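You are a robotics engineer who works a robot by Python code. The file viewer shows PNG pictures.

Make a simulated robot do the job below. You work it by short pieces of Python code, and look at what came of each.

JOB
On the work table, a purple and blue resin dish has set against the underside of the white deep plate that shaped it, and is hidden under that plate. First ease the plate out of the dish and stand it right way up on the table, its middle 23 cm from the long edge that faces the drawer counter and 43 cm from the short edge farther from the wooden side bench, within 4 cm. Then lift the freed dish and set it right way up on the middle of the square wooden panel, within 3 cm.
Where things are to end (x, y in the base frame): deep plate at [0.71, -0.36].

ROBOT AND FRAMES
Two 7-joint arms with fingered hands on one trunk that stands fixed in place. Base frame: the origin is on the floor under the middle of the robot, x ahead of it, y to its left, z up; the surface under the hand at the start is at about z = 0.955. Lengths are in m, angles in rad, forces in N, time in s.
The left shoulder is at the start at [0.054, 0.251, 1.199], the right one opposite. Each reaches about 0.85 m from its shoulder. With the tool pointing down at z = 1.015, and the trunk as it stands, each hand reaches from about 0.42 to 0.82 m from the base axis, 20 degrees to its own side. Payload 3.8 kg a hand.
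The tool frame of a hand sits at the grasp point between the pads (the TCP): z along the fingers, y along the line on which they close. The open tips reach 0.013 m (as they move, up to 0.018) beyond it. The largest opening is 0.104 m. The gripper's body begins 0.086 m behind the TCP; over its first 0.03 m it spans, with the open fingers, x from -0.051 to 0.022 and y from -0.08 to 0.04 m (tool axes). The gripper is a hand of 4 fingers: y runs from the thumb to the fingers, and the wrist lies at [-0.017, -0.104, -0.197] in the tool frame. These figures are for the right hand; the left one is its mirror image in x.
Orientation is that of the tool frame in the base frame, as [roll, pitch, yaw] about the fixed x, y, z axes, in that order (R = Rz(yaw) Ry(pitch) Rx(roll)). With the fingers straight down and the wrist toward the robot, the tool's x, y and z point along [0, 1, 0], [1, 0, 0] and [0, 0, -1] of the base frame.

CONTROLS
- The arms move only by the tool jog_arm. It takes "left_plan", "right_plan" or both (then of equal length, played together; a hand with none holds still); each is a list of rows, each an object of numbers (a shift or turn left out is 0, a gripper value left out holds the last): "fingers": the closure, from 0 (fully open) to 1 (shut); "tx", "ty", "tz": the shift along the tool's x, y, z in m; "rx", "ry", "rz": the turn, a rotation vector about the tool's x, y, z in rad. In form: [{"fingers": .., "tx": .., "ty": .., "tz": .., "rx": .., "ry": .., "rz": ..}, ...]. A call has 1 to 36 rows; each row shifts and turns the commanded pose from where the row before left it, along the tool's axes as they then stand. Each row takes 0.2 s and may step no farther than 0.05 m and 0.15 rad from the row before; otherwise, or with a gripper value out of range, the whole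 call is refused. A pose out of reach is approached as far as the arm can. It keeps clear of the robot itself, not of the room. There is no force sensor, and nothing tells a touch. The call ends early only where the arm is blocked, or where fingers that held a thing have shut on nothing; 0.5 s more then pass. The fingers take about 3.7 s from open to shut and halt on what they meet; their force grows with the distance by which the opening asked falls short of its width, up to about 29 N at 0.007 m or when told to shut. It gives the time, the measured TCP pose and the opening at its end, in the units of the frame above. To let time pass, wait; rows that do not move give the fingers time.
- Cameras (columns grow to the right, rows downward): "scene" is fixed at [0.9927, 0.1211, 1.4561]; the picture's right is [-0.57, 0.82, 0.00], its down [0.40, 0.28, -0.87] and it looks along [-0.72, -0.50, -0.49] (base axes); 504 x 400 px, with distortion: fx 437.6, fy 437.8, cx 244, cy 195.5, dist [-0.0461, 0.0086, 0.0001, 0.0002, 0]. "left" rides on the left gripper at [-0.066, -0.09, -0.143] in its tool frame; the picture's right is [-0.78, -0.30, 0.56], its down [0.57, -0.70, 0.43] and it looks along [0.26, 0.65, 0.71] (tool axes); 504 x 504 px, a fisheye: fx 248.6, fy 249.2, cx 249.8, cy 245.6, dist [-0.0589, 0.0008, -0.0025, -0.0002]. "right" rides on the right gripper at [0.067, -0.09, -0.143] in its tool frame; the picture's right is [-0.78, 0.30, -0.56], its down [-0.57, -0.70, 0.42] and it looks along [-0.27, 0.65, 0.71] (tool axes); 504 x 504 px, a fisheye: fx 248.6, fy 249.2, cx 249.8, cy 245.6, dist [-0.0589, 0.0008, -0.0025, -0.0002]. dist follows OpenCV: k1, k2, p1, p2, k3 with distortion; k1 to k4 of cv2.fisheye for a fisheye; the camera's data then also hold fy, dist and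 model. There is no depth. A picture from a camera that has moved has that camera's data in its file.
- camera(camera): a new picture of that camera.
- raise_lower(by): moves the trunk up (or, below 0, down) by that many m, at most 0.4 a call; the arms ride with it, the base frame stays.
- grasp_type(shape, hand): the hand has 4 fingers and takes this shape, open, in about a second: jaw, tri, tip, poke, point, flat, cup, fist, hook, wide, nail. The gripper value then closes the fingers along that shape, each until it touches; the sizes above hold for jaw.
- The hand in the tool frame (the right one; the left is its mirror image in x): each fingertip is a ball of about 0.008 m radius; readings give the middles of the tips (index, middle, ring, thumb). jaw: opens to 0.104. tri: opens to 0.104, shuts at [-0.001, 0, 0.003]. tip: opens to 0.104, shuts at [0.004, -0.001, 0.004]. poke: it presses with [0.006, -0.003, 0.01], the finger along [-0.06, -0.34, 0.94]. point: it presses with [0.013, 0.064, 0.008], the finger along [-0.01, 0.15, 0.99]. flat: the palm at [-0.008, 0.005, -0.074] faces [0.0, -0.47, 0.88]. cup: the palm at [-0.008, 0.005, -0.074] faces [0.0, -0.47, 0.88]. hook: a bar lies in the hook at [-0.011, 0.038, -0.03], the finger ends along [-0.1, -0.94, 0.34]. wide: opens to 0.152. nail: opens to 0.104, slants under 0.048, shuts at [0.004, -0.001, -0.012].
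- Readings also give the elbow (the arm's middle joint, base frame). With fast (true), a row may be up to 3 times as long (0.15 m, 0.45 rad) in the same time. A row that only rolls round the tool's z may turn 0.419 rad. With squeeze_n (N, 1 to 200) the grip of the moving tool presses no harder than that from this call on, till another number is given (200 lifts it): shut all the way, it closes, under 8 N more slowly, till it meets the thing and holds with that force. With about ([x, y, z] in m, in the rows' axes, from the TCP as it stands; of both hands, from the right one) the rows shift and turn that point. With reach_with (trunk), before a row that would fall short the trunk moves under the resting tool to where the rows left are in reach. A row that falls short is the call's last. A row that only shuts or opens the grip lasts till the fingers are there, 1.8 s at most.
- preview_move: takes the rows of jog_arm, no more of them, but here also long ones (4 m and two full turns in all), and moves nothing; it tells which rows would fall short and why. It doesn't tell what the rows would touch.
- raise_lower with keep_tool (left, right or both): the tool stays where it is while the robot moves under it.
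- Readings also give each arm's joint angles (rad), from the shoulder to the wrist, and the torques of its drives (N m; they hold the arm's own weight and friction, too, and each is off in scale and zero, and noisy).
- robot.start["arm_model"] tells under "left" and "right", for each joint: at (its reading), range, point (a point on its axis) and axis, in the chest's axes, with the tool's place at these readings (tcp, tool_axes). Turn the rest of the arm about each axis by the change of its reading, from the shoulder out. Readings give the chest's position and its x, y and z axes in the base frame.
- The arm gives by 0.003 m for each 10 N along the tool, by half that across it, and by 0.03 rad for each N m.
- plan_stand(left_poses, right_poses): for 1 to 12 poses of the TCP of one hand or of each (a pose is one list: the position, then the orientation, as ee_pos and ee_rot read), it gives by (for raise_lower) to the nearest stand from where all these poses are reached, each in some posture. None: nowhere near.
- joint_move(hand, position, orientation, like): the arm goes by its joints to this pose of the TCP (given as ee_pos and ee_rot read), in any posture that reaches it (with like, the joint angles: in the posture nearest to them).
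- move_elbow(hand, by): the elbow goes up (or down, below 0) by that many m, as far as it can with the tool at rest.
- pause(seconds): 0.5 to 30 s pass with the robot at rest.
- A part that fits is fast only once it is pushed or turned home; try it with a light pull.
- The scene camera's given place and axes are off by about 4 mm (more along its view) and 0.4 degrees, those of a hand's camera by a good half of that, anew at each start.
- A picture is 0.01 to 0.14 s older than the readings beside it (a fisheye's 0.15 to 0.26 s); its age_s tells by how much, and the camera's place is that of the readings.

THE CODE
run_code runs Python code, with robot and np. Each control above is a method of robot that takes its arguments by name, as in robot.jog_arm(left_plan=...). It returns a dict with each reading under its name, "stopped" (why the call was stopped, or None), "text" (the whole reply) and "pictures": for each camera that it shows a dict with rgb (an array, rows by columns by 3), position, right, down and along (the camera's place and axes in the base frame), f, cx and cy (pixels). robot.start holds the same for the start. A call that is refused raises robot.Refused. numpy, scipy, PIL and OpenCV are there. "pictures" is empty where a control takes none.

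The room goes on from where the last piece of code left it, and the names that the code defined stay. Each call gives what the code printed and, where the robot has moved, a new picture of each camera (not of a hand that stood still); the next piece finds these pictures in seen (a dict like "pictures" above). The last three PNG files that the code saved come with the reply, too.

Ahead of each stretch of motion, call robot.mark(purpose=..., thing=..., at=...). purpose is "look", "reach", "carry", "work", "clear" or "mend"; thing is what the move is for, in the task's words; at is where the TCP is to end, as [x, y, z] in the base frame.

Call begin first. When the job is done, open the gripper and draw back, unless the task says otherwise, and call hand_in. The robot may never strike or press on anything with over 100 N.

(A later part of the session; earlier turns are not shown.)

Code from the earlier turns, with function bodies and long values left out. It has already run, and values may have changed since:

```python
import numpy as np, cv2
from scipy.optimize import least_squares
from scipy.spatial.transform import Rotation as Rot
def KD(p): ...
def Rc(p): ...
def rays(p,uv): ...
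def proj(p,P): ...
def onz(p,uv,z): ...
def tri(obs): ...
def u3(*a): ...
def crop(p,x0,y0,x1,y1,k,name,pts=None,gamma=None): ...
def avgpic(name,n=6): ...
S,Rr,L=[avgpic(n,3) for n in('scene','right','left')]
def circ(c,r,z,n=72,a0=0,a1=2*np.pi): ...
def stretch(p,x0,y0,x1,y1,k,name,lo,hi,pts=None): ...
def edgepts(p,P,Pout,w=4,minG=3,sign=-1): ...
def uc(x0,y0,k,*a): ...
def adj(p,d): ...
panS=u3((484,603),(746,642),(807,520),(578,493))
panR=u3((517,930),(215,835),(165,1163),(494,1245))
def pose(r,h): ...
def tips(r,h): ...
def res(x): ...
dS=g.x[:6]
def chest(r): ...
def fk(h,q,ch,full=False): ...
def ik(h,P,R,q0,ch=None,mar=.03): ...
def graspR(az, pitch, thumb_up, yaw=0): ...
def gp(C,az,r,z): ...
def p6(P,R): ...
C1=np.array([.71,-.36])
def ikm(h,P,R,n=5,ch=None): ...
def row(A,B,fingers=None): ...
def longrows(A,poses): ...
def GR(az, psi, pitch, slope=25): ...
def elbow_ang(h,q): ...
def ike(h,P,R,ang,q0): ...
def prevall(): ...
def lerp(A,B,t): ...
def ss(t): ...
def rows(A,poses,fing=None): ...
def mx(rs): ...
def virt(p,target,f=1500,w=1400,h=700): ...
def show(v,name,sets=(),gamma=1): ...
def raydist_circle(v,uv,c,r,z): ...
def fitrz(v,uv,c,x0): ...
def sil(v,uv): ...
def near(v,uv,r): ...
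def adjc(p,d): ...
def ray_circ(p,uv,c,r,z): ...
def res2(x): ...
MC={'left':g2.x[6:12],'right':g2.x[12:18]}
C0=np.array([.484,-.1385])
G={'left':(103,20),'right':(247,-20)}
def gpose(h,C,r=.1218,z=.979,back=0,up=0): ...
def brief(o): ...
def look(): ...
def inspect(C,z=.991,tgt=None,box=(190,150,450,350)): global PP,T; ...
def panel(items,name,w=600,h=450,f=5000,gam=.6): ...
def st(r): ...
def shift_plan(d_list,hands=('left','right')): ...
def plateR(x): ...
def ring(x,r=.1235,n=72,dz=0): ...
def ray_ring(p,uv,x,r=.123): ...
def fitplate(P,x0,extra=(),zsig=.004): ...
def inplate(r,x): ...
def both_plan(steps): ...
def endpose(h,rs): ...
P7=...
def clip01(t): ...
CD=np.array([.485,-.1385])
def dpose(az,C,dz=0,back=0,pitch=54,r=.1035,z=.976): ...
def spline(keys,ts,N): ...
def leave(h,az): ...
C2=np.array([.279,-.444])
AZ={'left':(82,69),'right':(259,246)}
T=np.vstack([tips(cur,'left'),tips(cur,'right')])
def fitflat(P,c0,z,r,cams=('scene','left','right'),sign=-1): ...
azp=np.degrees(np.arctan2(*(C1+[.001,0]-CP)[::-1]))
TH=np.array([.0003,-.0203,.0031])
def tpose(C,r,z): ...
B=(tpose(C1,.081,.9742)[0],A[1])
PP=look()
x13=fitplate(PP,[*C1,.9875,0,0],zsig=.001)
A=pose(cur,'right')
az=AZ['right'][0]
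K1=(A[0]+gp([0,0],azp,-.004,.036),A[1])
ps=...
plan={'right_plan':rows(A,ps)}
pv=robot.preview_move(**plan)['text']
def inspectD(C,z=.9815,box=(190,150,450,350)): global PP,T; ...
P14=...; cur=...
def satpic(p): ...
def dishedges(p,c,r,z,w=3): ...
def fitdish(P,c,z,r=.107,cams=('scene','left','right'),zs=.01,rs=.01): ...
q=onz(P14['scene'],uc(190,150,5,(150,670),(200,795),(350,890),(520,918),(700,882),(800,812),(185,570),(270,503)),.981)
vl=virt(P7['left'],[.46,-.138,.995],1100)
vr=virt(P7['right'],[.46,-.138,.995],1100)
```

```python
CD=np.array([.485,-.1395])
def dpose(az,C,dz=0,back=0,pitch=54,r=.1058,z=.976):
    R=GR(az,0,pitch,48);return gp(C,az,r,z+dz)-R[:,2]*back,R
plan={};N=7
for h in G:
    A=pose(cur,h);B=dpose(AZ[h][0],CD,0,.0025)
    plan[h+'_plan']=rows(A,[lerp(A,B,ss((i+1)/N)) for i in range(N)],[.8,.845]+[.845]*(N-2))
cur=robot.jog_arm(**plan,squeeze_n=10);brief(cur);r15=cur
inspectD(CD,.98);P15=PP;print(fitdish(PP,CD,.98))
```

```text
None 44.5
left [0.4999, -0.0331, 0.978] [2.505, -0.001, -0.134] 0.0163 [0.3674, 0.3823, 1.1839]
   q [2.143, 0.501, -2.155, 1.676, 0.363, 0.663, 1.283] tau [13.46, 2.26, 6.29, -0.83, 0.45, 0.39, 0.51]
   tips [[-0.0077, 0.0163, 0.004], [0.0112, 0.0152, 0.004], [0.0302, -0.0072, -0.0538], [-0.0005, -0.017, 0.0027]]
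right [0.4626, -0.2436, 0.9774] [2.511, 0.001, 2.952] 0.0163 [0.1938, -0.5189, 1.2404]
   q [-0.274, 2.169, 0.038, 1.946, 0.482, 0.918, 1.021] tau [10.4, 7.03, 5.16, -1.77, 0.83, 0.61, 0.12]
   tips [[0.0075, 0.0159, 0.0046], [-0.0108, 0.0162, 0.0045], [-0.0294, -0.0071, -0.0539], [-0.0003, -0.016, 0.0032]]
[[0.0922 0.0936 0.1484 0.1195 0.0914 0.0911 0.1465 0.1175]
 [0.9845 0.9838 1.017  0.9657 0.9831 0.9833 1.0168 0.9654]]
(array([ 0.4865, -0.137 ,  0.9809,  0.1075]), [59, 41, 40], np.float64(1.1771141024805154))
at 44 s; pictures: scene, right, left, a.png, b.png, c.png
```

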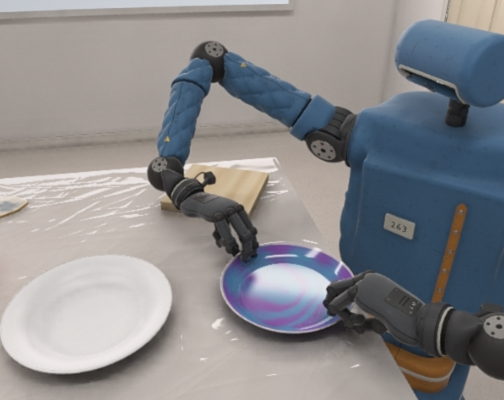

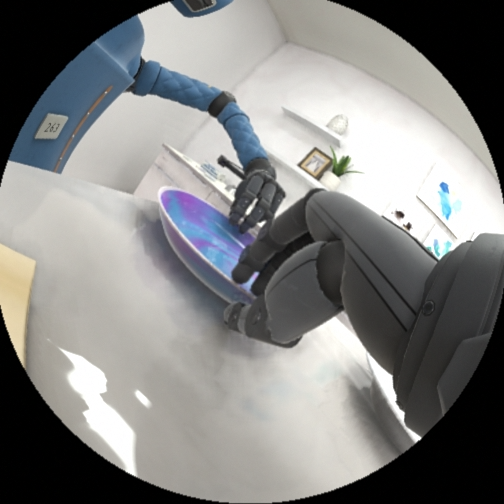

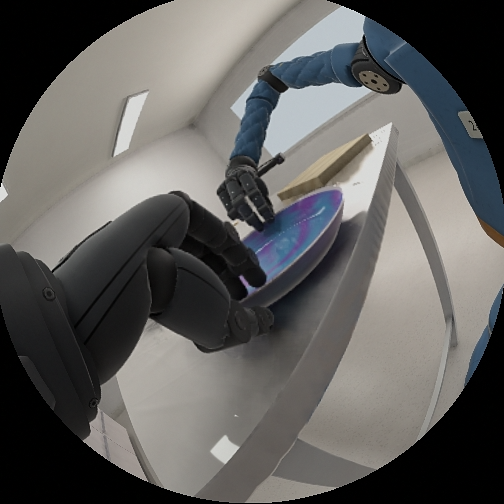

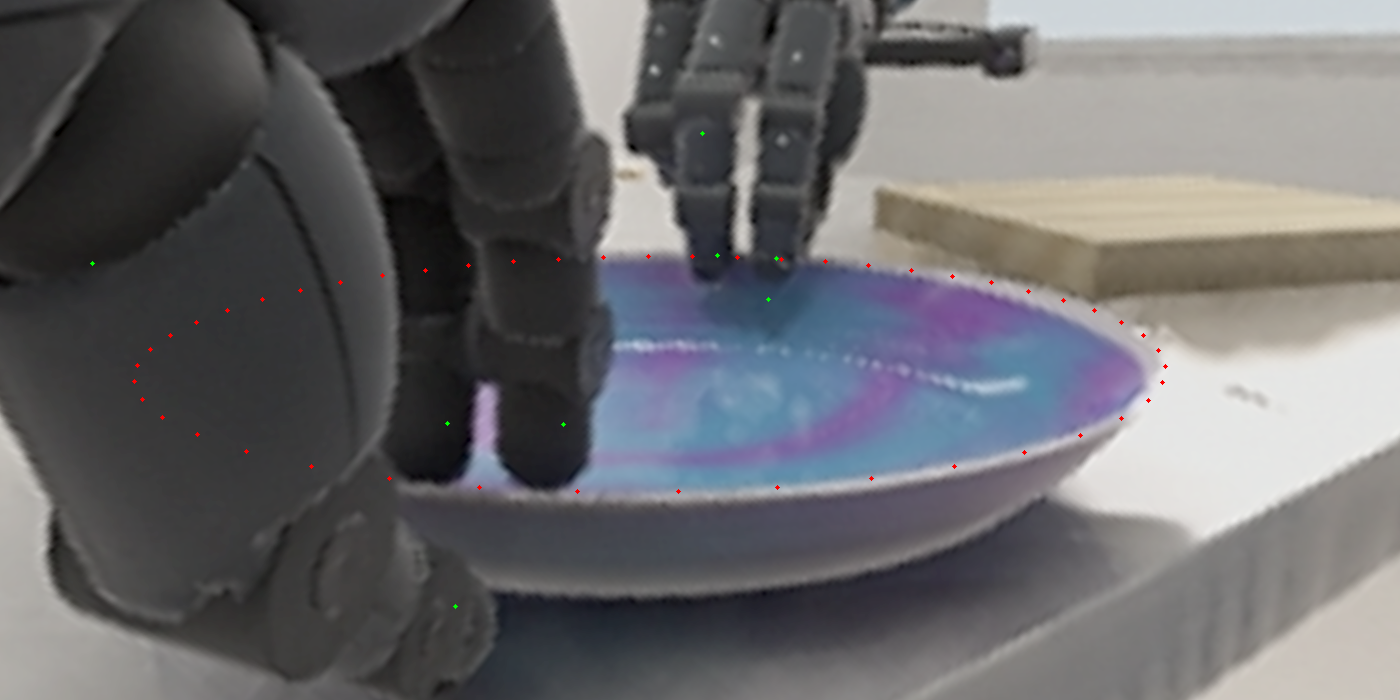

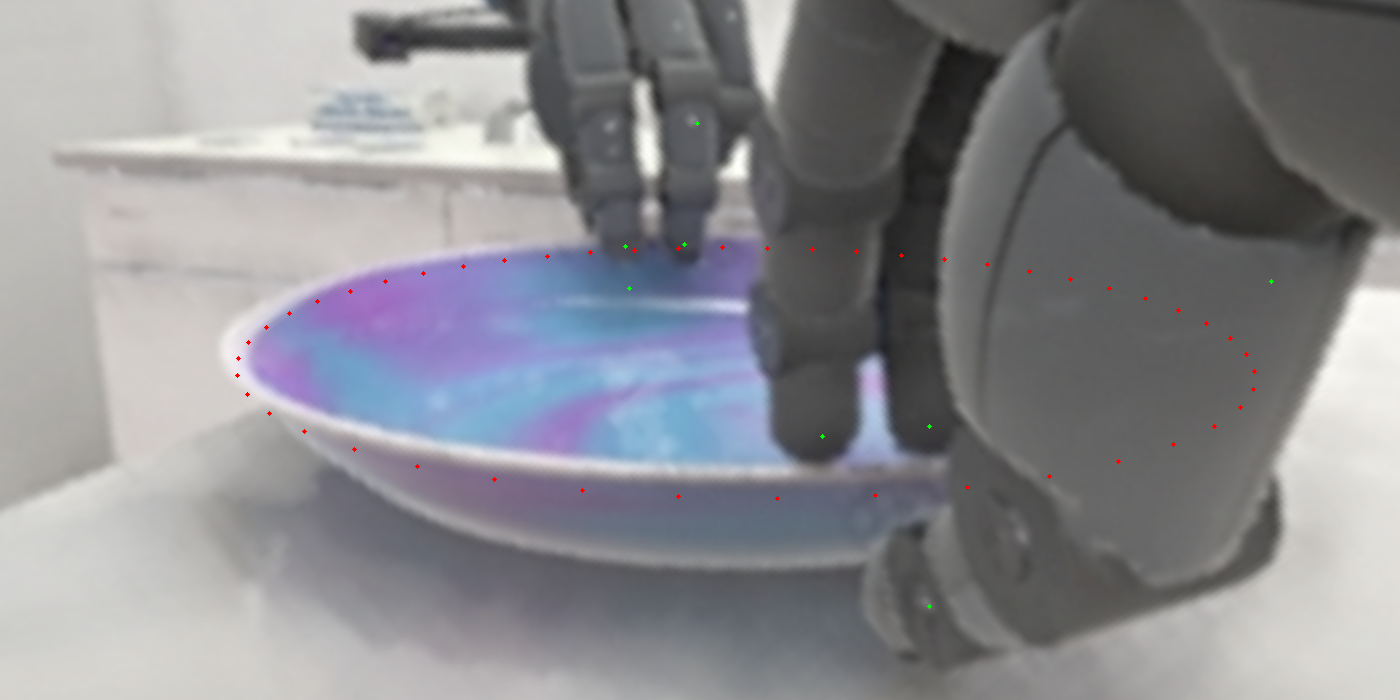

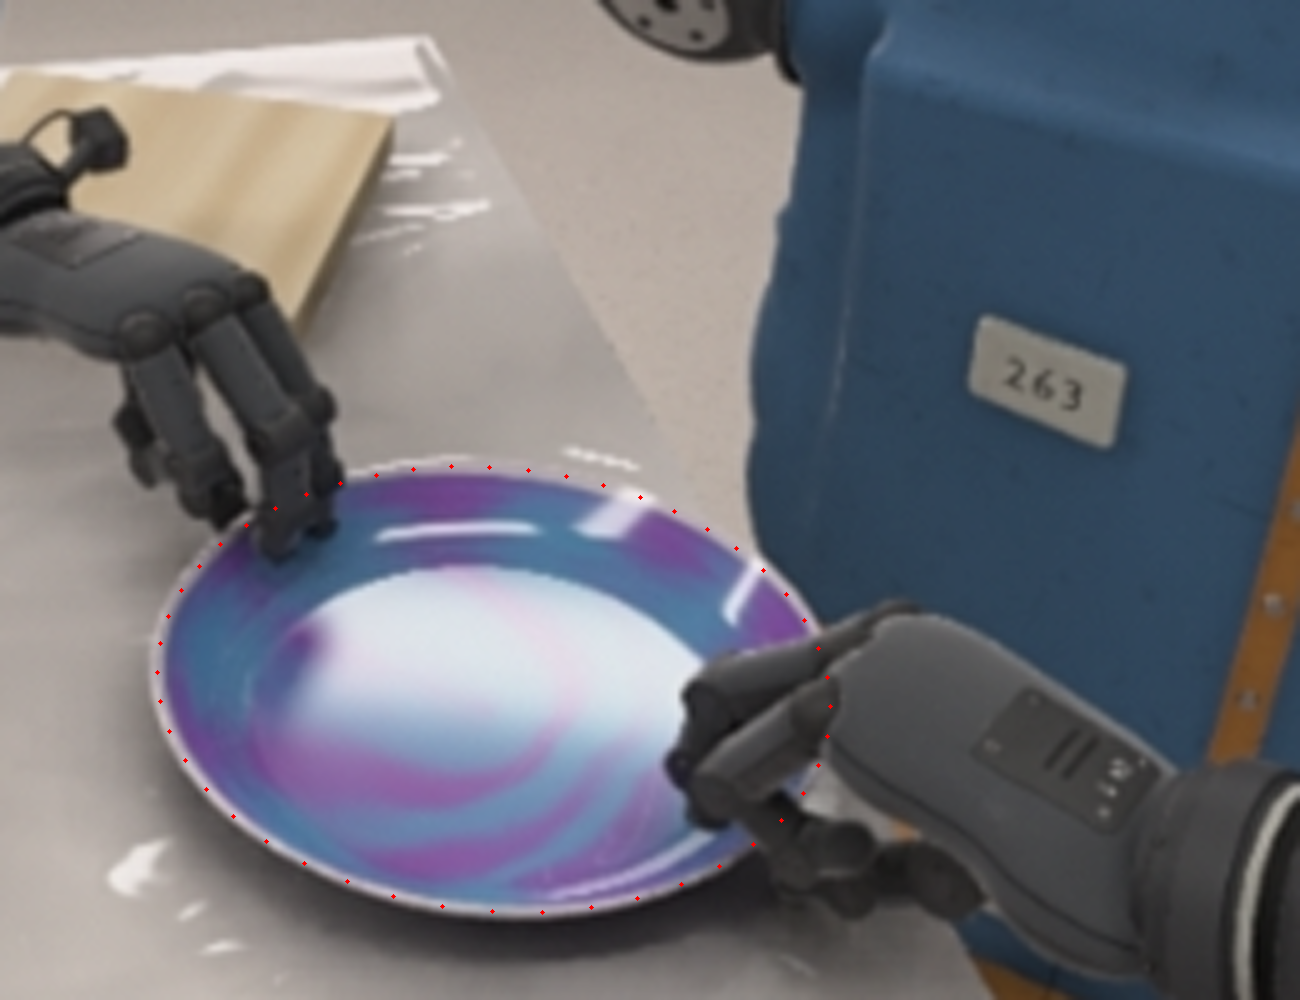

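```python
cur=robot.jog_arm(left_plan=[{'fingers':.92,'tz':.001},{'fingers':1.0,'tz':.0012},{'fingers':1.0}],right_plan=[{'fingers':.92,'tz':.0003},{'fingers':1.0,'tz':.001},{'fingers':1.0}],squeeze_n=10);brief(cur);r16=cur
inspectD(CD,.98);P16=PP;print(fitdish(PP,CD,.98))
```

```text
None 45.6
left [0.4982, -0.0333, 0.9752] [2.505, 0.001, -0.135] 0.0038 [0.3663, 0.3817, 1.1827]
   q [2.136, 0.499, -2.154, 1.676, 0.363, 0.66, 1.279] tau [13.06, 2.44, 6.0, -1.13, 0.33, 0.33, 0.48]
   tips [[-0.0081, 0.0127, 0.0047], [0.0116, 0.0138, 0.0042], [0.0302, -0.0072, -0.0538], [0.0001, -0.008, 0.0022]]
right [0.462, -0.2429, 0.9784] [2.512, 0.003, 2.951] 0.0016 [0.1938, -0.5166, 1.2392]
   q [-0.278, 2.169, 0.04, 1.948, 0.482, 0.915, 1.021] tau [10.14, 7.35, 4.88, -1.53, 0.74, 0.54, 0.1]
   tips [[0.0081, 0.0108, 0.0044], [-0.011, 0.0111, 0.0044], [-0.0294, -0.0071, -0.0539], [0.0007, -0.0066, 0.0029]]
[[0.0945 0.094  0.1477 0.1121 0.0952 0.0947 0.1458 0.1096]
 [0.979  0.98   1.0142 0.9687 0.9812 0.9814 1.0179 0.9722]]
(array([ 0.4857, -0.1386,  0.9799,  0.1072]), [60, 39, 41], np.float64(0.8136343471143728))
at 46 s; pictures: scene, right, left, a.png, b.png, c.png
```

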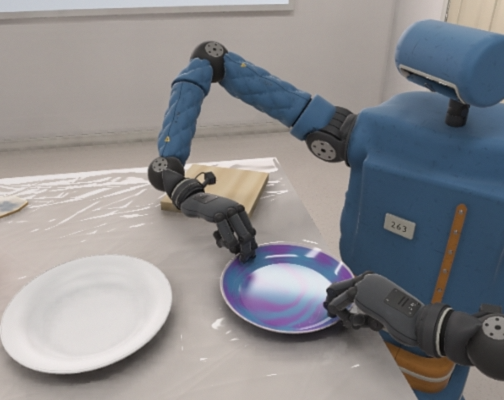

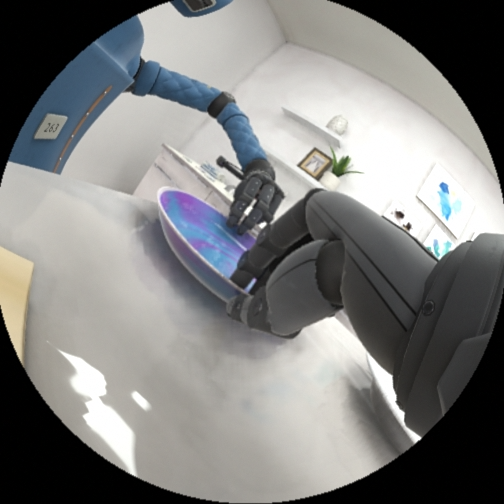

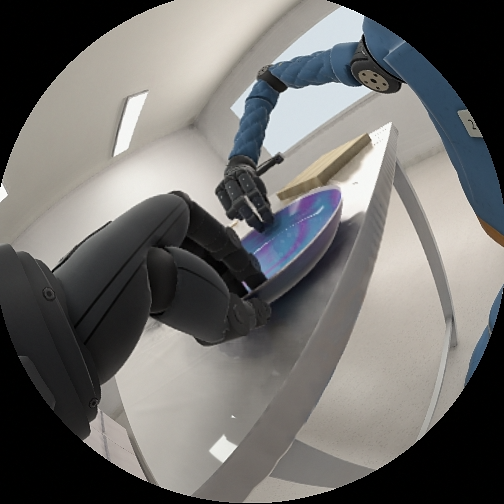

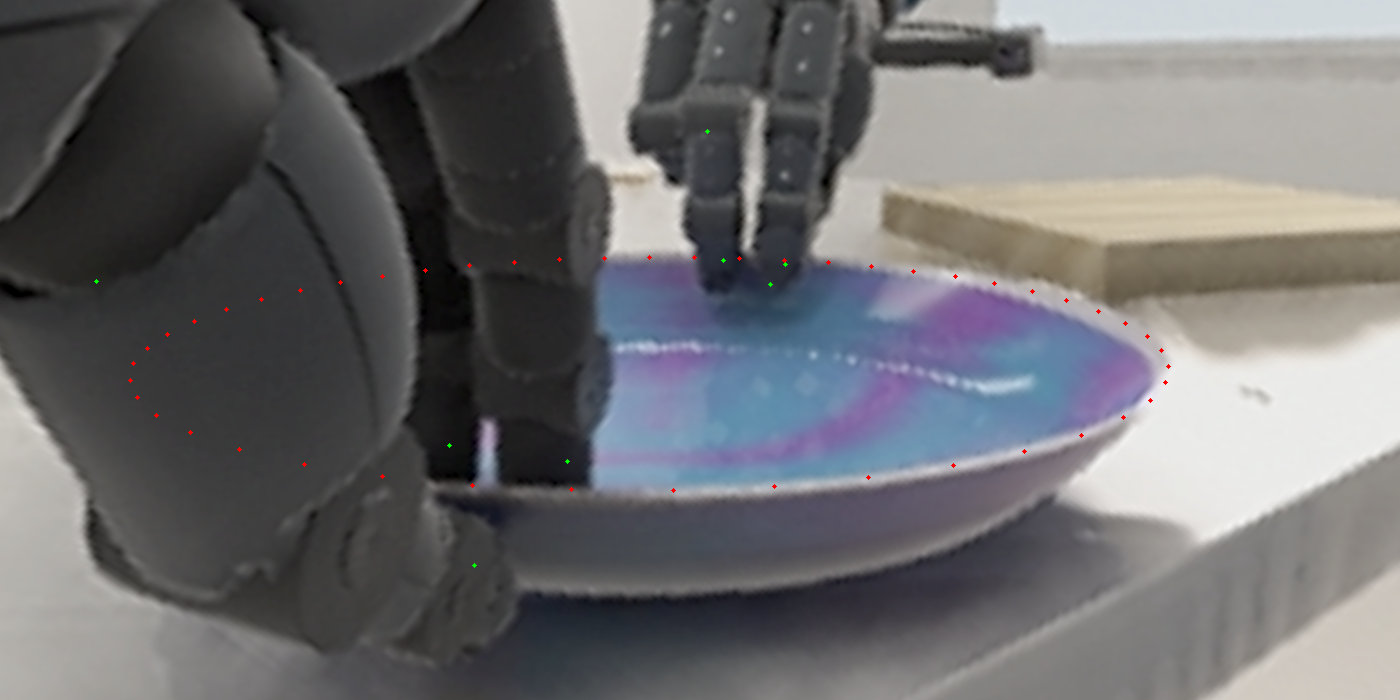

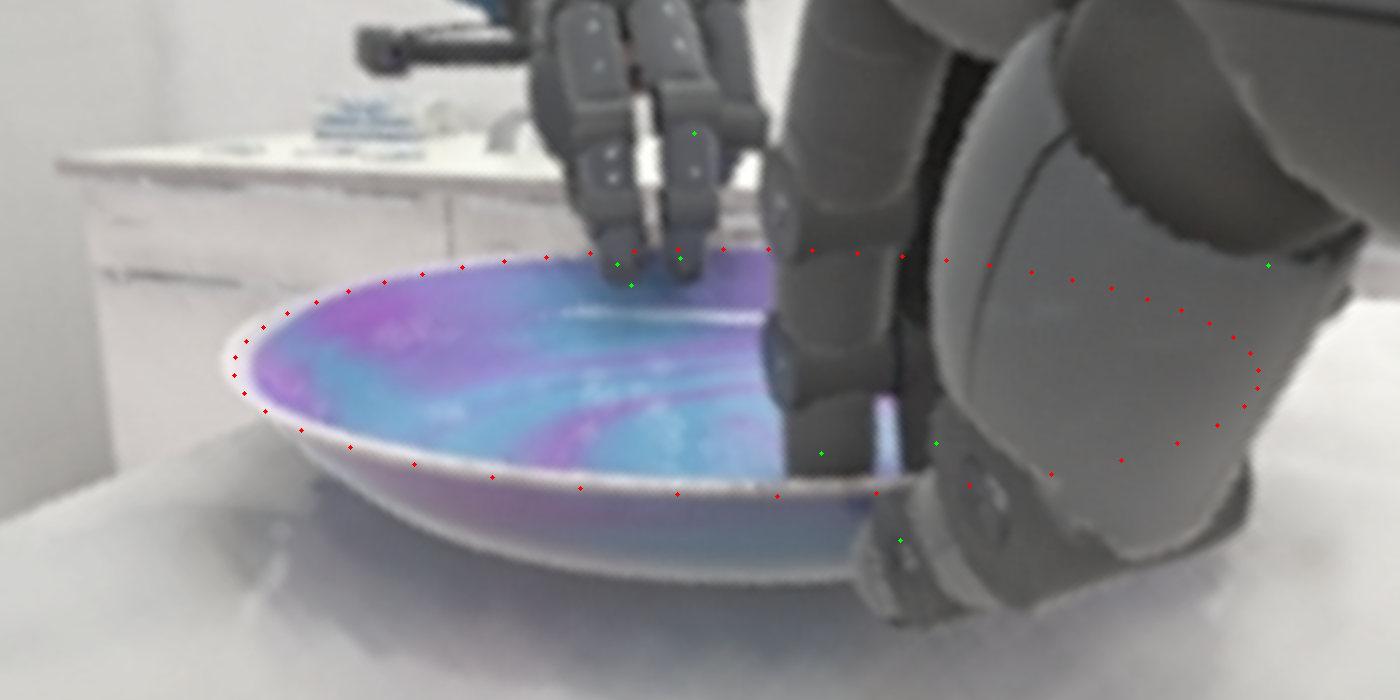

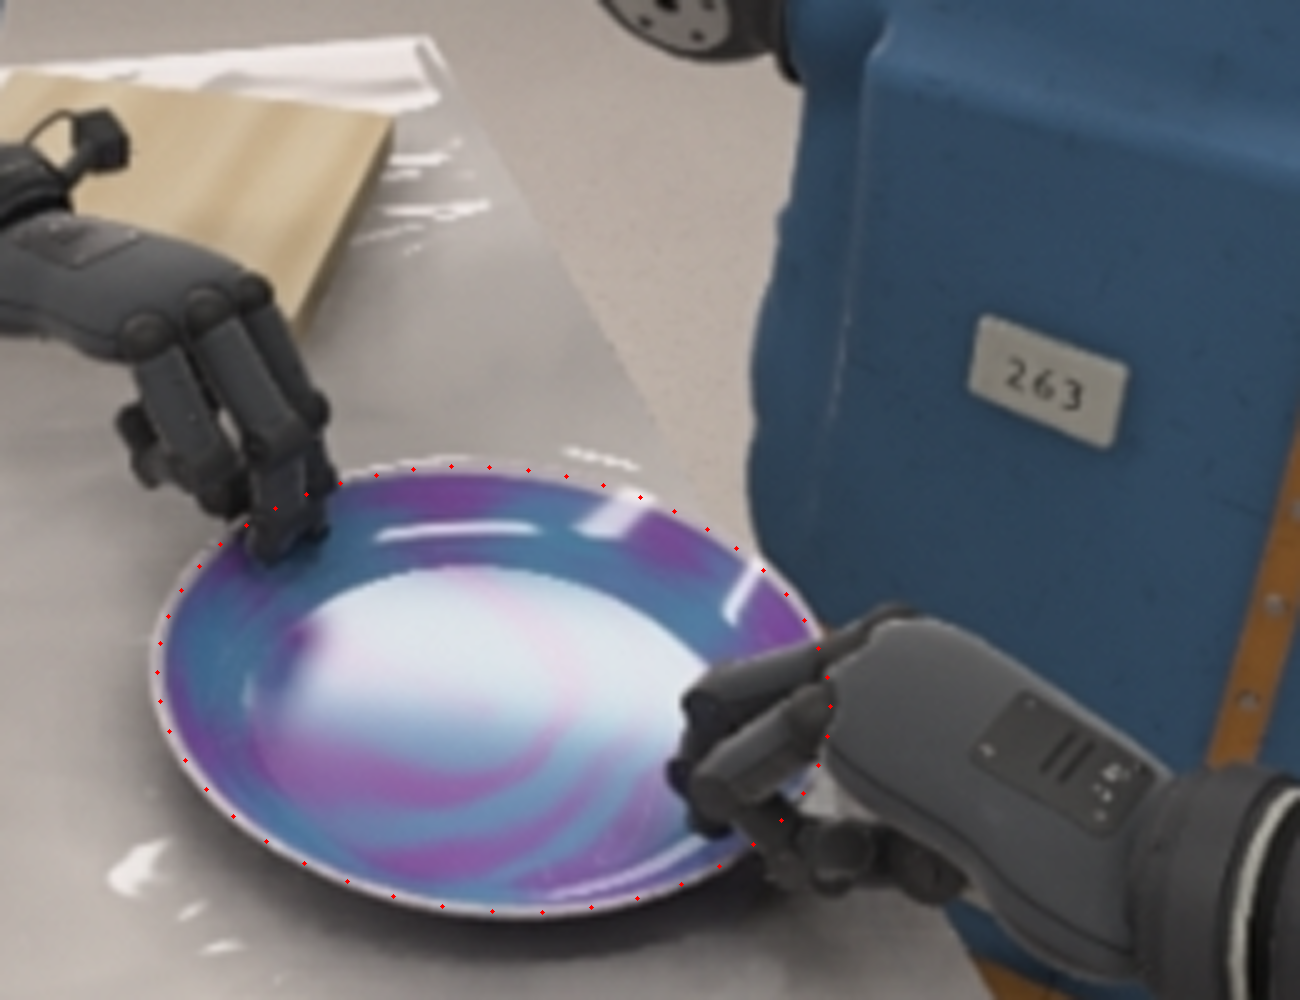

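```python
robot.mark(purpose="carry",thing="resin dish",at=[float(v) for v in dpose(246,C2,.0185)[0]])
cur=robot.jog_arm(**shift_plan([[0,0,.028*ss((i+1)/6)] for i in range(6)]));brief(cur);r17=cur
inspectD(CD,1.008);P17=PP;print(fitdish(PP,CD,1.008))
```

```text
None 47.1
left [0.5001, -0.0363, 1.003] [2.505, 0.001, -0.135] 0.0058 [0.3597, 0.3846, 1.1986]
   q [2.196, 0.497, -2.15, 1.674, 0.367, 0.677, 1.335] tau [13.79, 2.78, 6.12, -1.45, 0.45, 0.37, 0.55]
   tips [[-0.0082, 0.011, 0.003], [0.0109, 0.0116, 0.0031], [0.0295, -0.0057, -0.0633], [0.0003, -0.0035, 0.0009]]
right [0.4618, -0.2433, 1.0045] [2.512, 0.003, 2.952] 0.0029 [0.186, -0.514, 1.2528]
   q [-0.199, 2.192, 0.021, 1.948, 0.485, 0.941, 1.082] tau [10.21, 7.85, 4.93, -2.53, 0.84, 0.59, 0.1]
   tips [[0.0086, 0.0089, 0.0036], [-0.0109, 0.0087, 0.0029], [-0.0295, -0.0049, -0.0645], [-0.0006, -0.0062, 0.0018]]
[[0.0939 0.0939 0.1497 0.1066 0.0977 0.0979 0.1505 0.1103]
 [1.0071 1.0074 1.0505 1.0002 1.0068 1.0073 1.0538 0.9994]]
(array([ 0.4877, -0.1375,  1.0094,  0.1083]), [60, 40, 41], np.float64(0.9023868865804908))
at 47 s; pictures: scene, right, left, a.png, b.png, c.png
```

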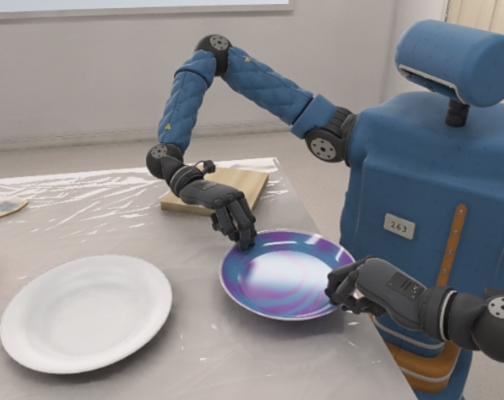

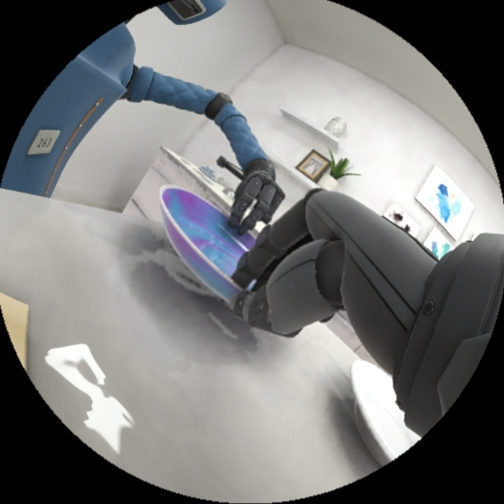

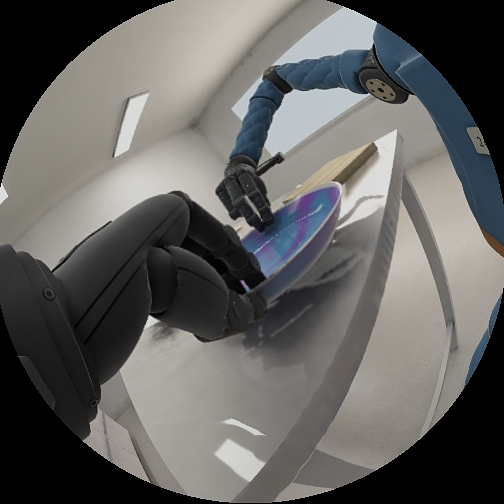

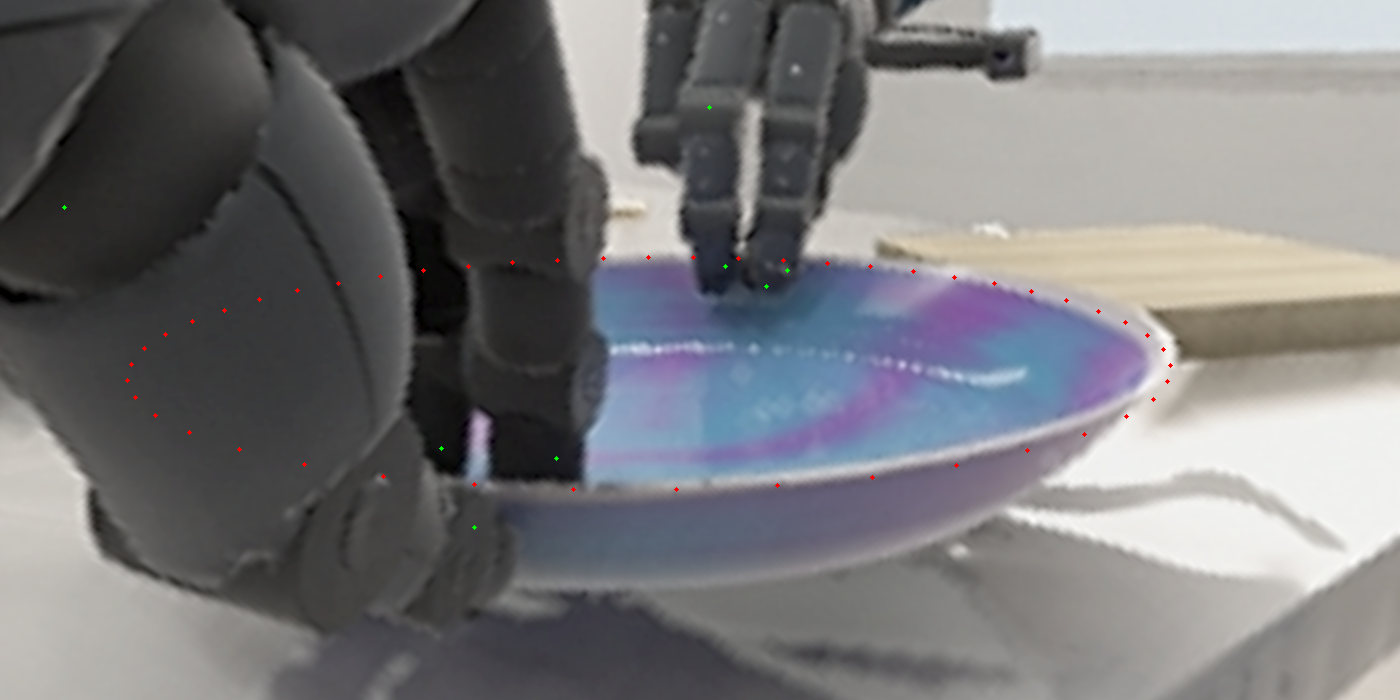

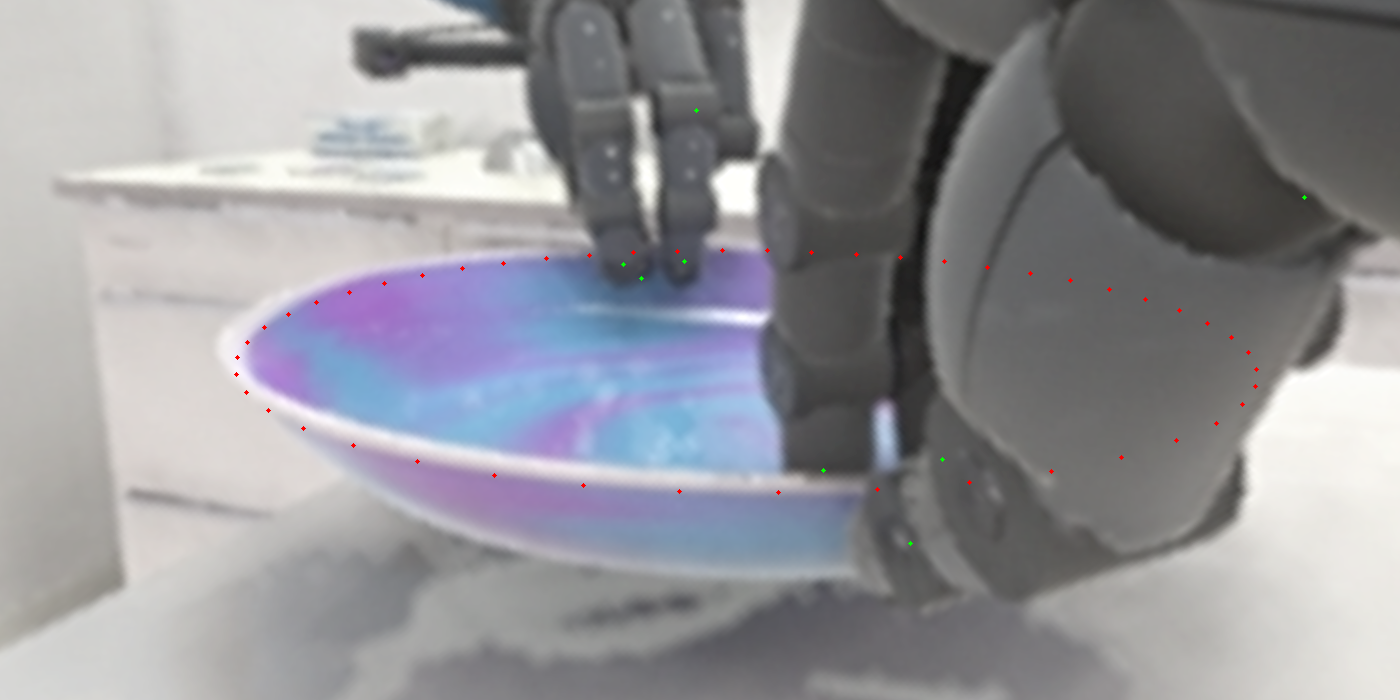

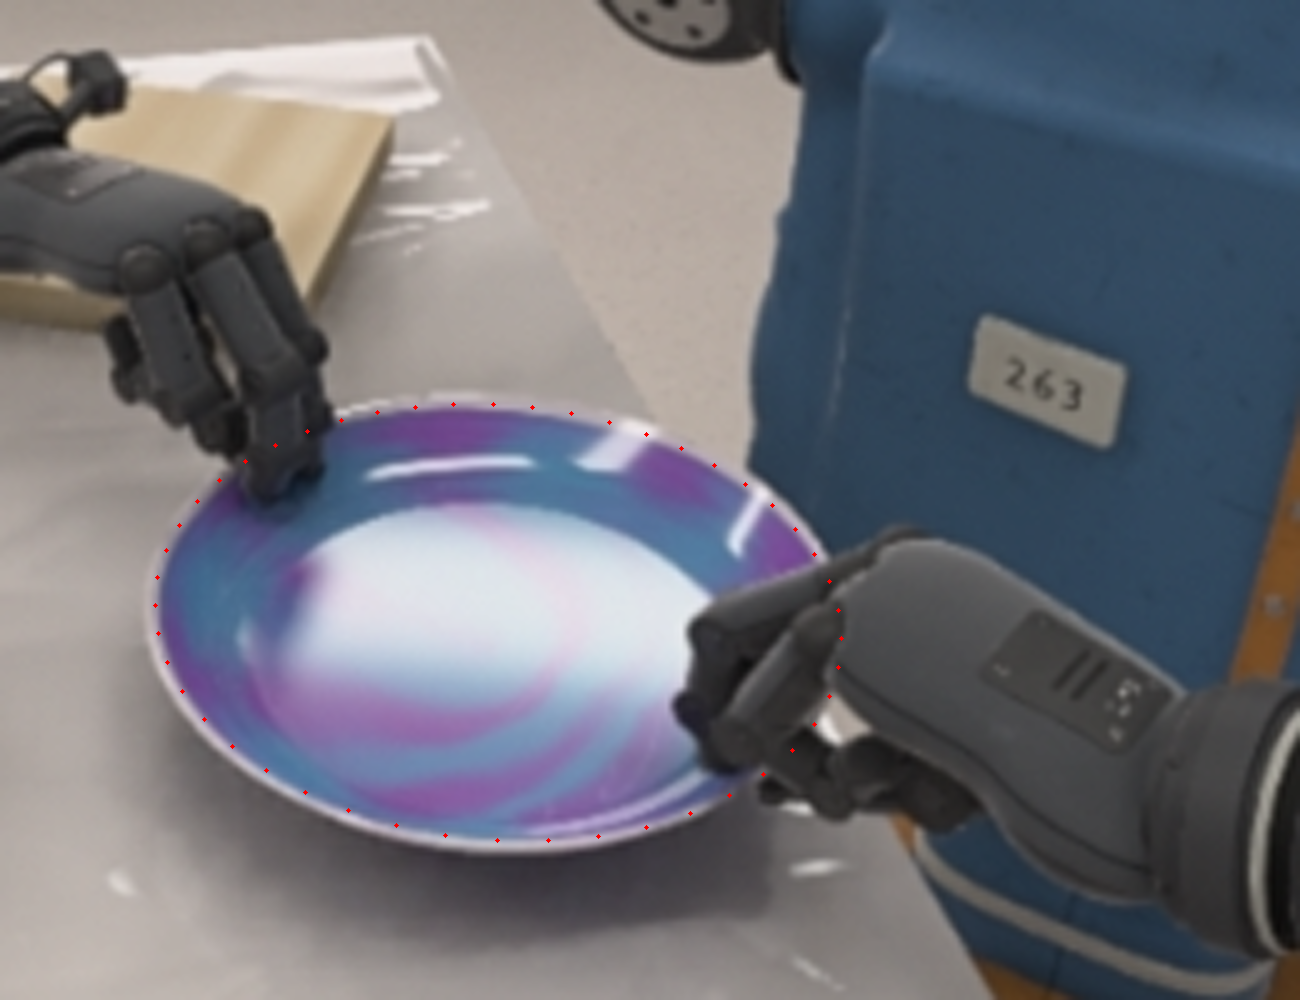

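```python
Cn=np.array([.4855,-.139]);N=26;plan={};ok=True;CH=chest(cur)
for h in G:
    A=pose(cur,h);ps=[]
    for i in range(N):
        t=(i+1)/N;k=ss(clip01(t/.96));z=.02*ss(clip01(t/.25))-.022*ss(clip01((t-.72)/.28))
        Rz=Rot.from_euler('z',-12.5*k,degrees=True).as_matrix()
        ps.append((Rz@(A[0]-[*Cn,0])+[*(Cn+(C2-Cn)*k),z],Rz@A[1]))
    plan[h+'_plan']=rows(A,ps);print(mx(plan[h+'_plan']))
    P,R=ps[-1];ex=[(P+[0,0,-.009],R),(P+[0,0,-.009]-R[:,2]*.04,R),(P+[0,0,.05]-R[:,2]*.07,R)]
    pv=robot.preview_move(**{h+'_plan':rows(A,ps+ex)})['text'];print(pv);ok&=pv.startswith('every')
    q=np.array(cur[h+'_joint angles'])
    for i,p_ in enumerate(ps+ex):
        q,e=ik(h,*p_,q)
        if i%5==1:print('    ',i,np.round(q,2),round(e,4),elbow_ang(h,q)[1])
        ok&=elbow_ang(h,q)[1][2]>1.08
if ok:
    cur=robot.jog_arm(**plan);brief(cur);r18=cur
    inspectD(C2,1.006,(120,100,380,300));P18=PP;print(fitdish(PP,C2,1.006))
```

```text
(np.float64(0.021701890851833168), np.float64(0.013103898298468888))
every row is in reach
left fingertips at the last pose, as now bent (base frame): [[0.318, -0.313, 1.11], [0.335, -0.32, 1.111], [0.371, -0.277, 1.155], [0.33, -0.303, 1.103]]
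     1 [ 2.19  0.47 -2.14  1.66  0.37  0.67  1.34] 0.0 [0.366  0.377  1.1996]
     6 [ 2.21  0.37 -2.08  1.69  0.41  0.58  1.37] 0.0 [0.3736 0.3452 1.2107]
     11 [ 2.18  0.17 -1.98  1.68  0.46  0.44  1.37] 0.0 [0.3877 0.28   1.2091]
     16 [ 2.16 -0.09 -1.91  1.55  0.5   0.37  1.39] 0.0 [0.3859 0.1973 1.2042]
     21 [ 2.14 -0.29 -1.89  1.39  0.51  0.36  1.42] 0.0 [0.3715 0.134  1.1919]
     26 [ 2.08 -0.33 -1.9   1.35  0.5   0.35  1.39] 0.0 [0.3717 0.1206 1.1741]
(np.float64(0.02252757356127309), np.float64(0.013103898298468872))
every row is in reach
right fingertips at the last pose, as now bent (base frame): [[0.214, -0.567, 1.112], [0.232, -0.575, 1.113], [0.229, -0.629, 1.159], [0.216, -0.582, 1.105]]
     1 [-0.17  2.19 -0.01  1.94  0.47  0.96  1.09] 0.0 [ 0.1819 -0.512   1.2519]
     6 [ 0.14  2.18 -0.34  1.97  0.42  1.08  1.11] 0.0 [ 0.1247 -0.5191  1.2623]
     11 [ 0.41  2.26 -0.79  1.94  0.39  1.31  1.01] 0.0 [ 0.0663 -0.5103  1.2773]
     16 [ 0.53  2.31 -1.1   1.76  0.34  1.58  0.92] 0.0 [ 0.0341 -0.5047  1.2783]
     21 [ 0.58  2.27 -1.28  1.57  0.3   1.75  0.85] 0.0 [ 0.0246 -0.5132  1.2631]
     26 [ 0.59  2.23 -1.34  1.53  0.28  1.76  0.81] 0.0 [ 0.0264 -0.5218  1.2501]
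None 52.7
left [0.314, -0.3459, 0.9998] [2.507, 0.004, -0.356] 0.0063 [0.3833, 0.1312, 1.1538]
   q [1.99, -0.279, -1.765, 1.393, -0.024, 0.307, 1.794] tau [11.57, 6.08, 6.3, -1.45, 0.12, -0.09, 0.49]
   tips [[-0.0082, 0.011, 0.003], [0.0109, 0.0116, 0.0031], [0.0295, -0.0057, -0.0633], [0.0003, -0.0035, 0.0009]]
right [0.2321, -0.5412, 1.0061] [2.514, 0.0, 2.732] 0.001 [0.0127, -0.5177, 1.2582]
   q [0.627, 2.264, -1.328, 1.553, 0.276, 1.756, 0.85] tau [-0.09, 13.07, 3.59, -3.68, 0.7, 0.58, 0.06]
   tips [[0.0086, 0.0089, 0.0036], [-0.0107, 0.008, 0.0044], [-0.0295, -0.0039, -0.0641], [-0.0006, -0.0062, 0.0018]]
[[0.094  0.0935 0.149  0.1064 0.0994 0.099  0.1508 0.1119]
 [1.0039 1.0041 1.0473 0.997  1.0084 1.0072 1.0557 1.001 ]]
(array([ 0.2815, -0.4389,  1.0091,  0.1087]), [47, 36, 42], np.float64(1.2643729362119691))
at 53 s; pictures: scene, right, left, a.png, b.png, c.png
```

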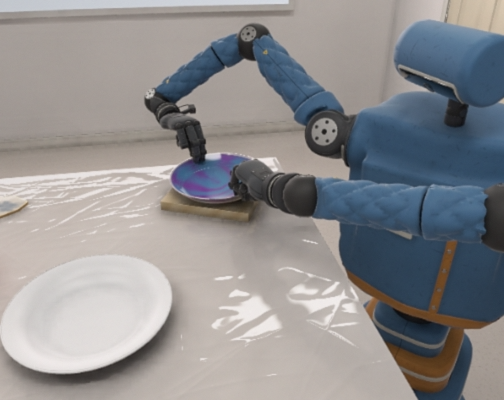

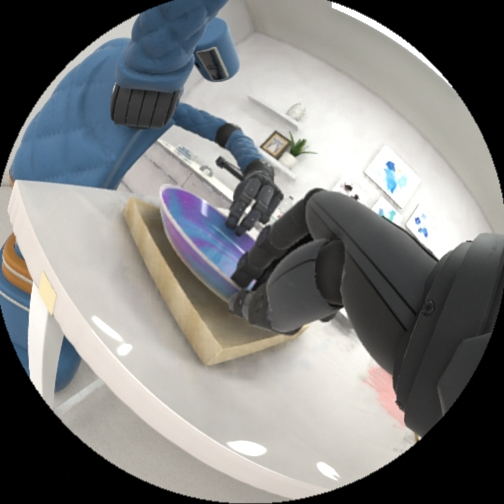

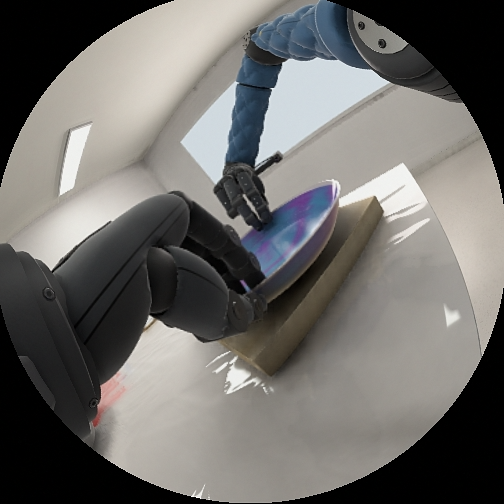

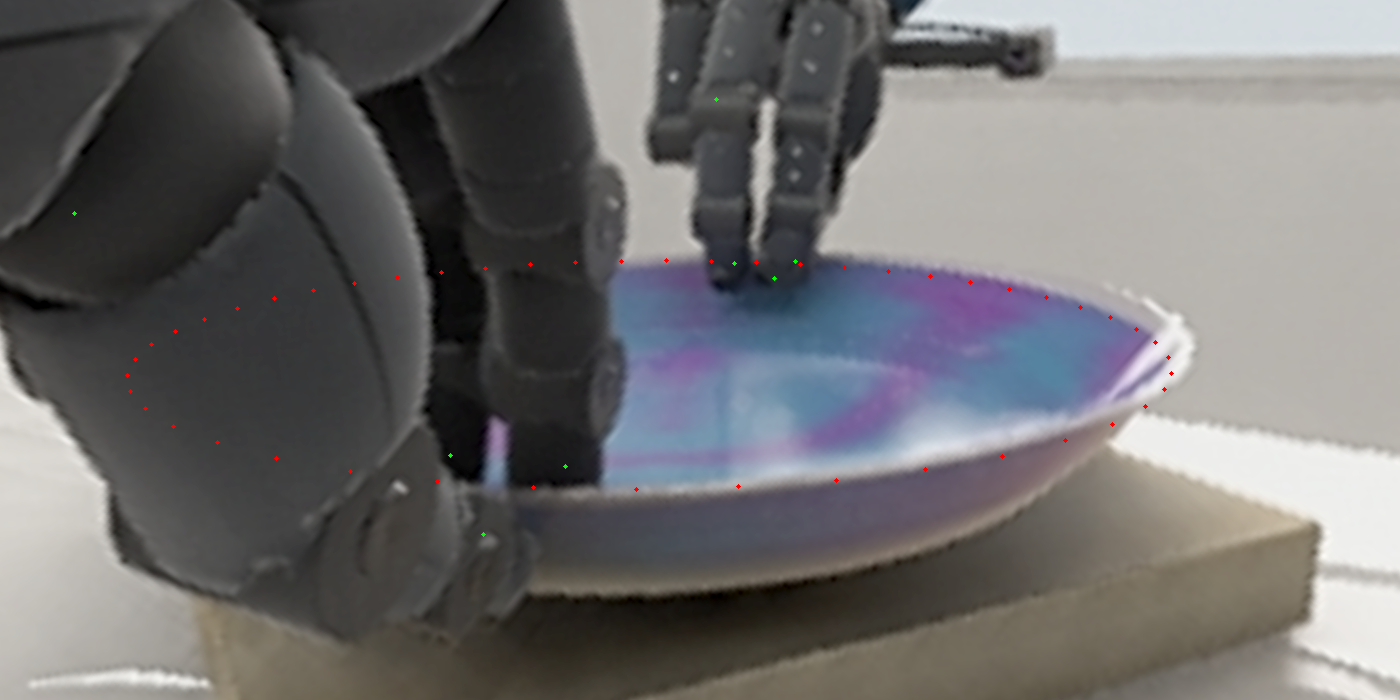

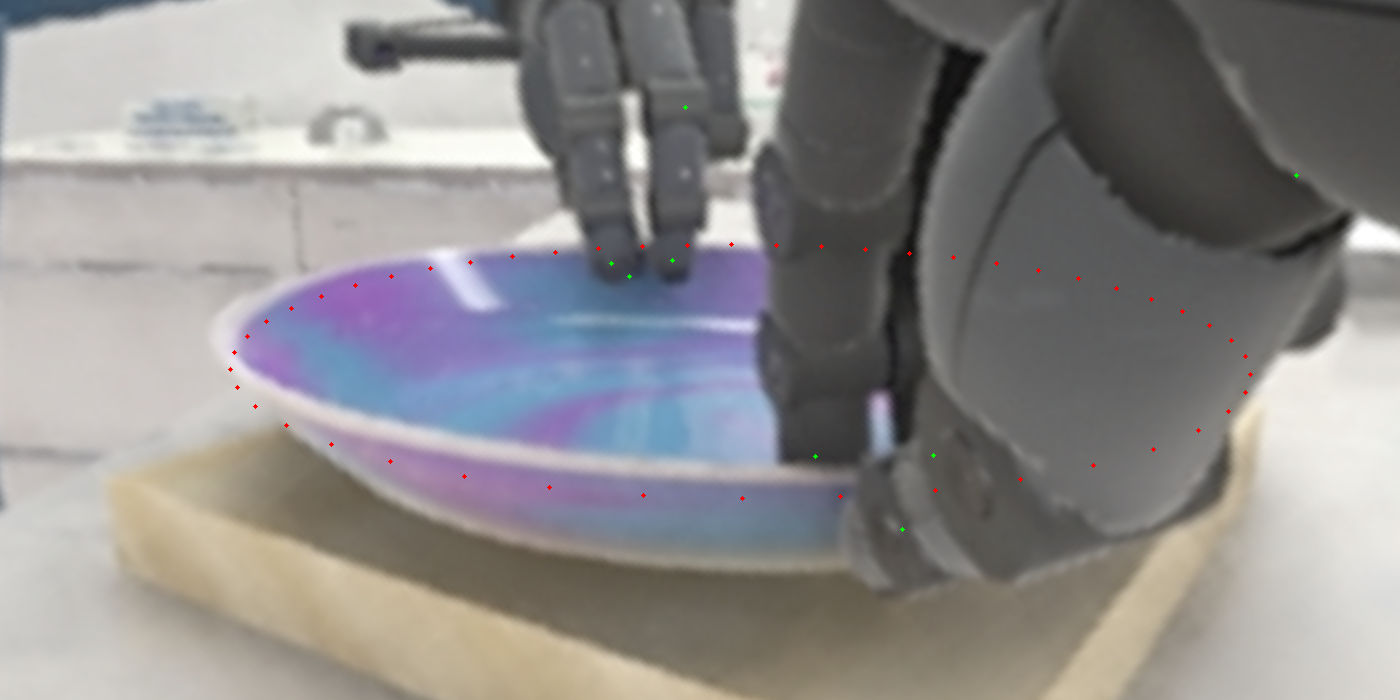

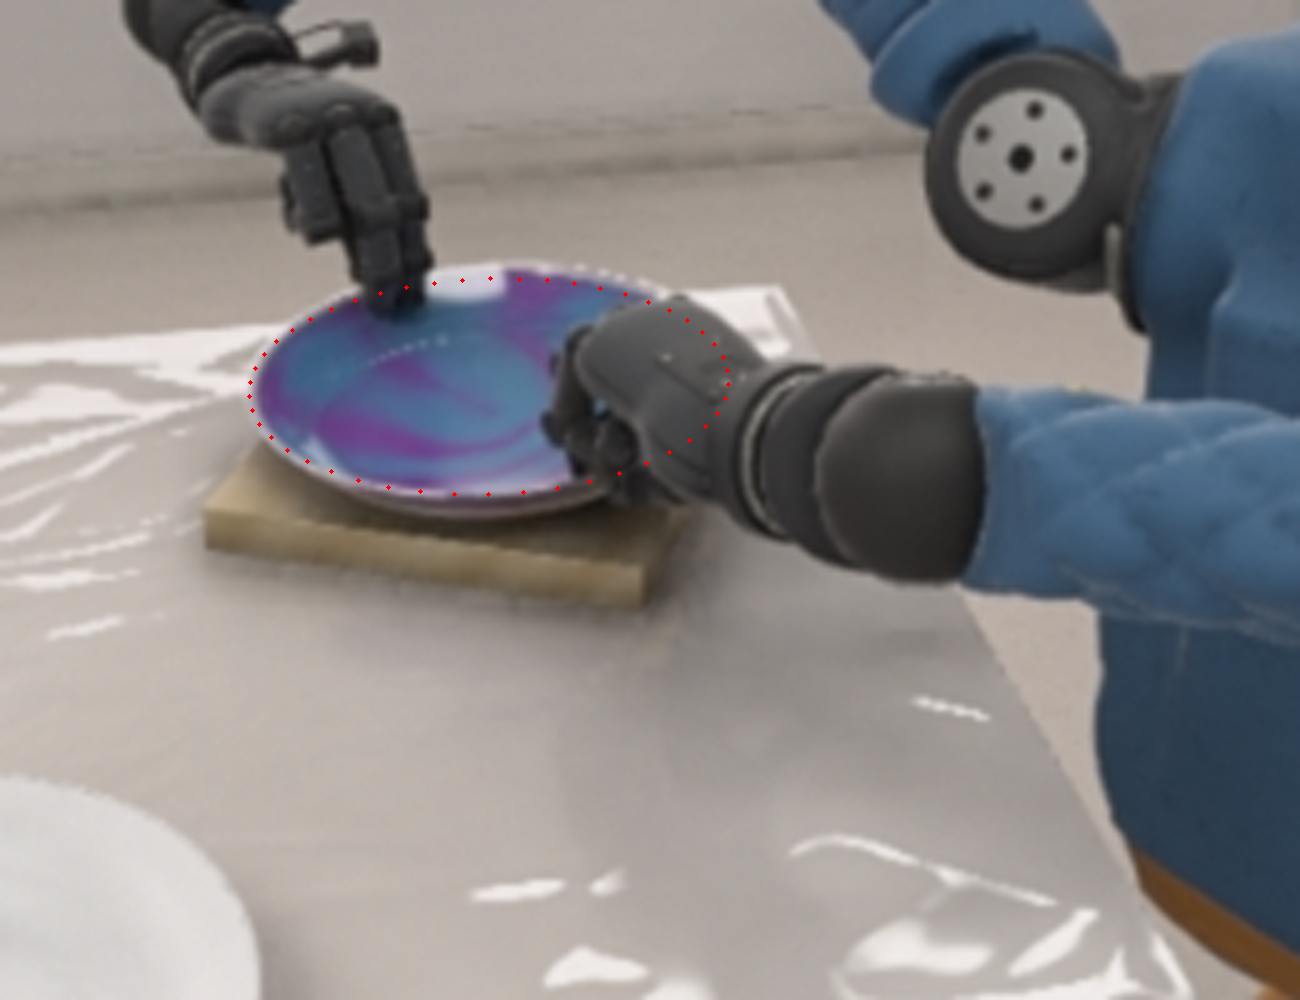

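```python
for i,obs in enumerate([[(P18['left'],(219,340))],[(P18['left'],(266,362))],[(P18['left'],(376,197)),(P18['right'],(131,197))],[(P18['right'],(216,349))]]):
    print(tri(obs+[(adjc(Rr,MC['right']),panR[i]),(adj(S,dS),panS[i])]))
plan={}
for h,dz in(('left',-.0065),('right',-.0103)):
    A=pose(cur,h);plan[h+'_plan']=rows(A,[(A[0]+np.array([.002,0,dz])*ss((i+1)/5),A[1]) for i in range(5)])
cur=robot.jog_arm(**plan);brief(cur);r19=cur
inspectD(C2,.9985,(120,100,380,300));P19=PP;print(fitdish(PP,C2,.9985))
```

```text
(array([ 0.4034, -0.5055,  0.9471]), [array([-13.9, -11.6]), array([-3.9,  5.3]), array([0.9, 9.9])])
(array([ 0.3384, -0.3146,  0.9703]), [array([-6.4, -0.3]), array([-0.9,  1.7]), array([0.4, 1.1])])
(array([ 0.1535, -0.381 ,  0.9744]), [array([-0.5, -0.7]), array([-1.1,  0.8]), array([-0.4, -0.8]), array([-0.2, -0.3])])
(array([ 0.219 , -0.5704,  0.9738]), [array([1.4, 2. ]), array([-0.4, -0.2]), array([ 0.4, -0.3])])
None 54.1
left [0.3165, -0.3443, 0.9971] [2.503, 0.001, -0.355] 0.0065 [0.3855, 0.1352, 1.1363]
   q [1.932, -0.278, -1.73, 1.377, -0.195, 0.318, 1.909] tau [10.01, 5.19, 3.54, -1.06, -0.43, 0.02, 0.42]
   tips [[-0.0082, 0.011, 0.003], [0.0109, 0.0116, 0.0031], [0.0295, -0.0057, -0.0633], [0.0003, -0.0035, 0.0009]]
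right [0.2355, -0.5411, 0.9978] [2.511, 0.004, 2.733] 0.0036 [0.017, -0.5239, 1.2496]
   q [0.625, 2.239, -1.333, 1.545, 0.272, 1.749, 0.838] tau [-1.78, 9.87, 1.63, -3.06, -0.78, -1.19, -0.06]
   tips [[0.0075, 0.0102, 0.0032], [-0.0114, 0.0089, 0.0031], [-0.0295, -0.0039, -0.0641], [-0.0006, -0.0062, 0.0018]]
[[0.0962 0.096  0.1518 0.1088 0.0967 0.0979 0.15   0.1103]
 [1.0013 1.0015 1.0445 0.9943 1.0012 1.0006 1.0474 0.9927]]
(array([ 0.2789, -0.4446,  1.0023,  0.1066]), [43, 36, 39], np.float64(1.127471010218727))
at 54 s; pictures: scene, right, left, a.png, b.png, c.png
```

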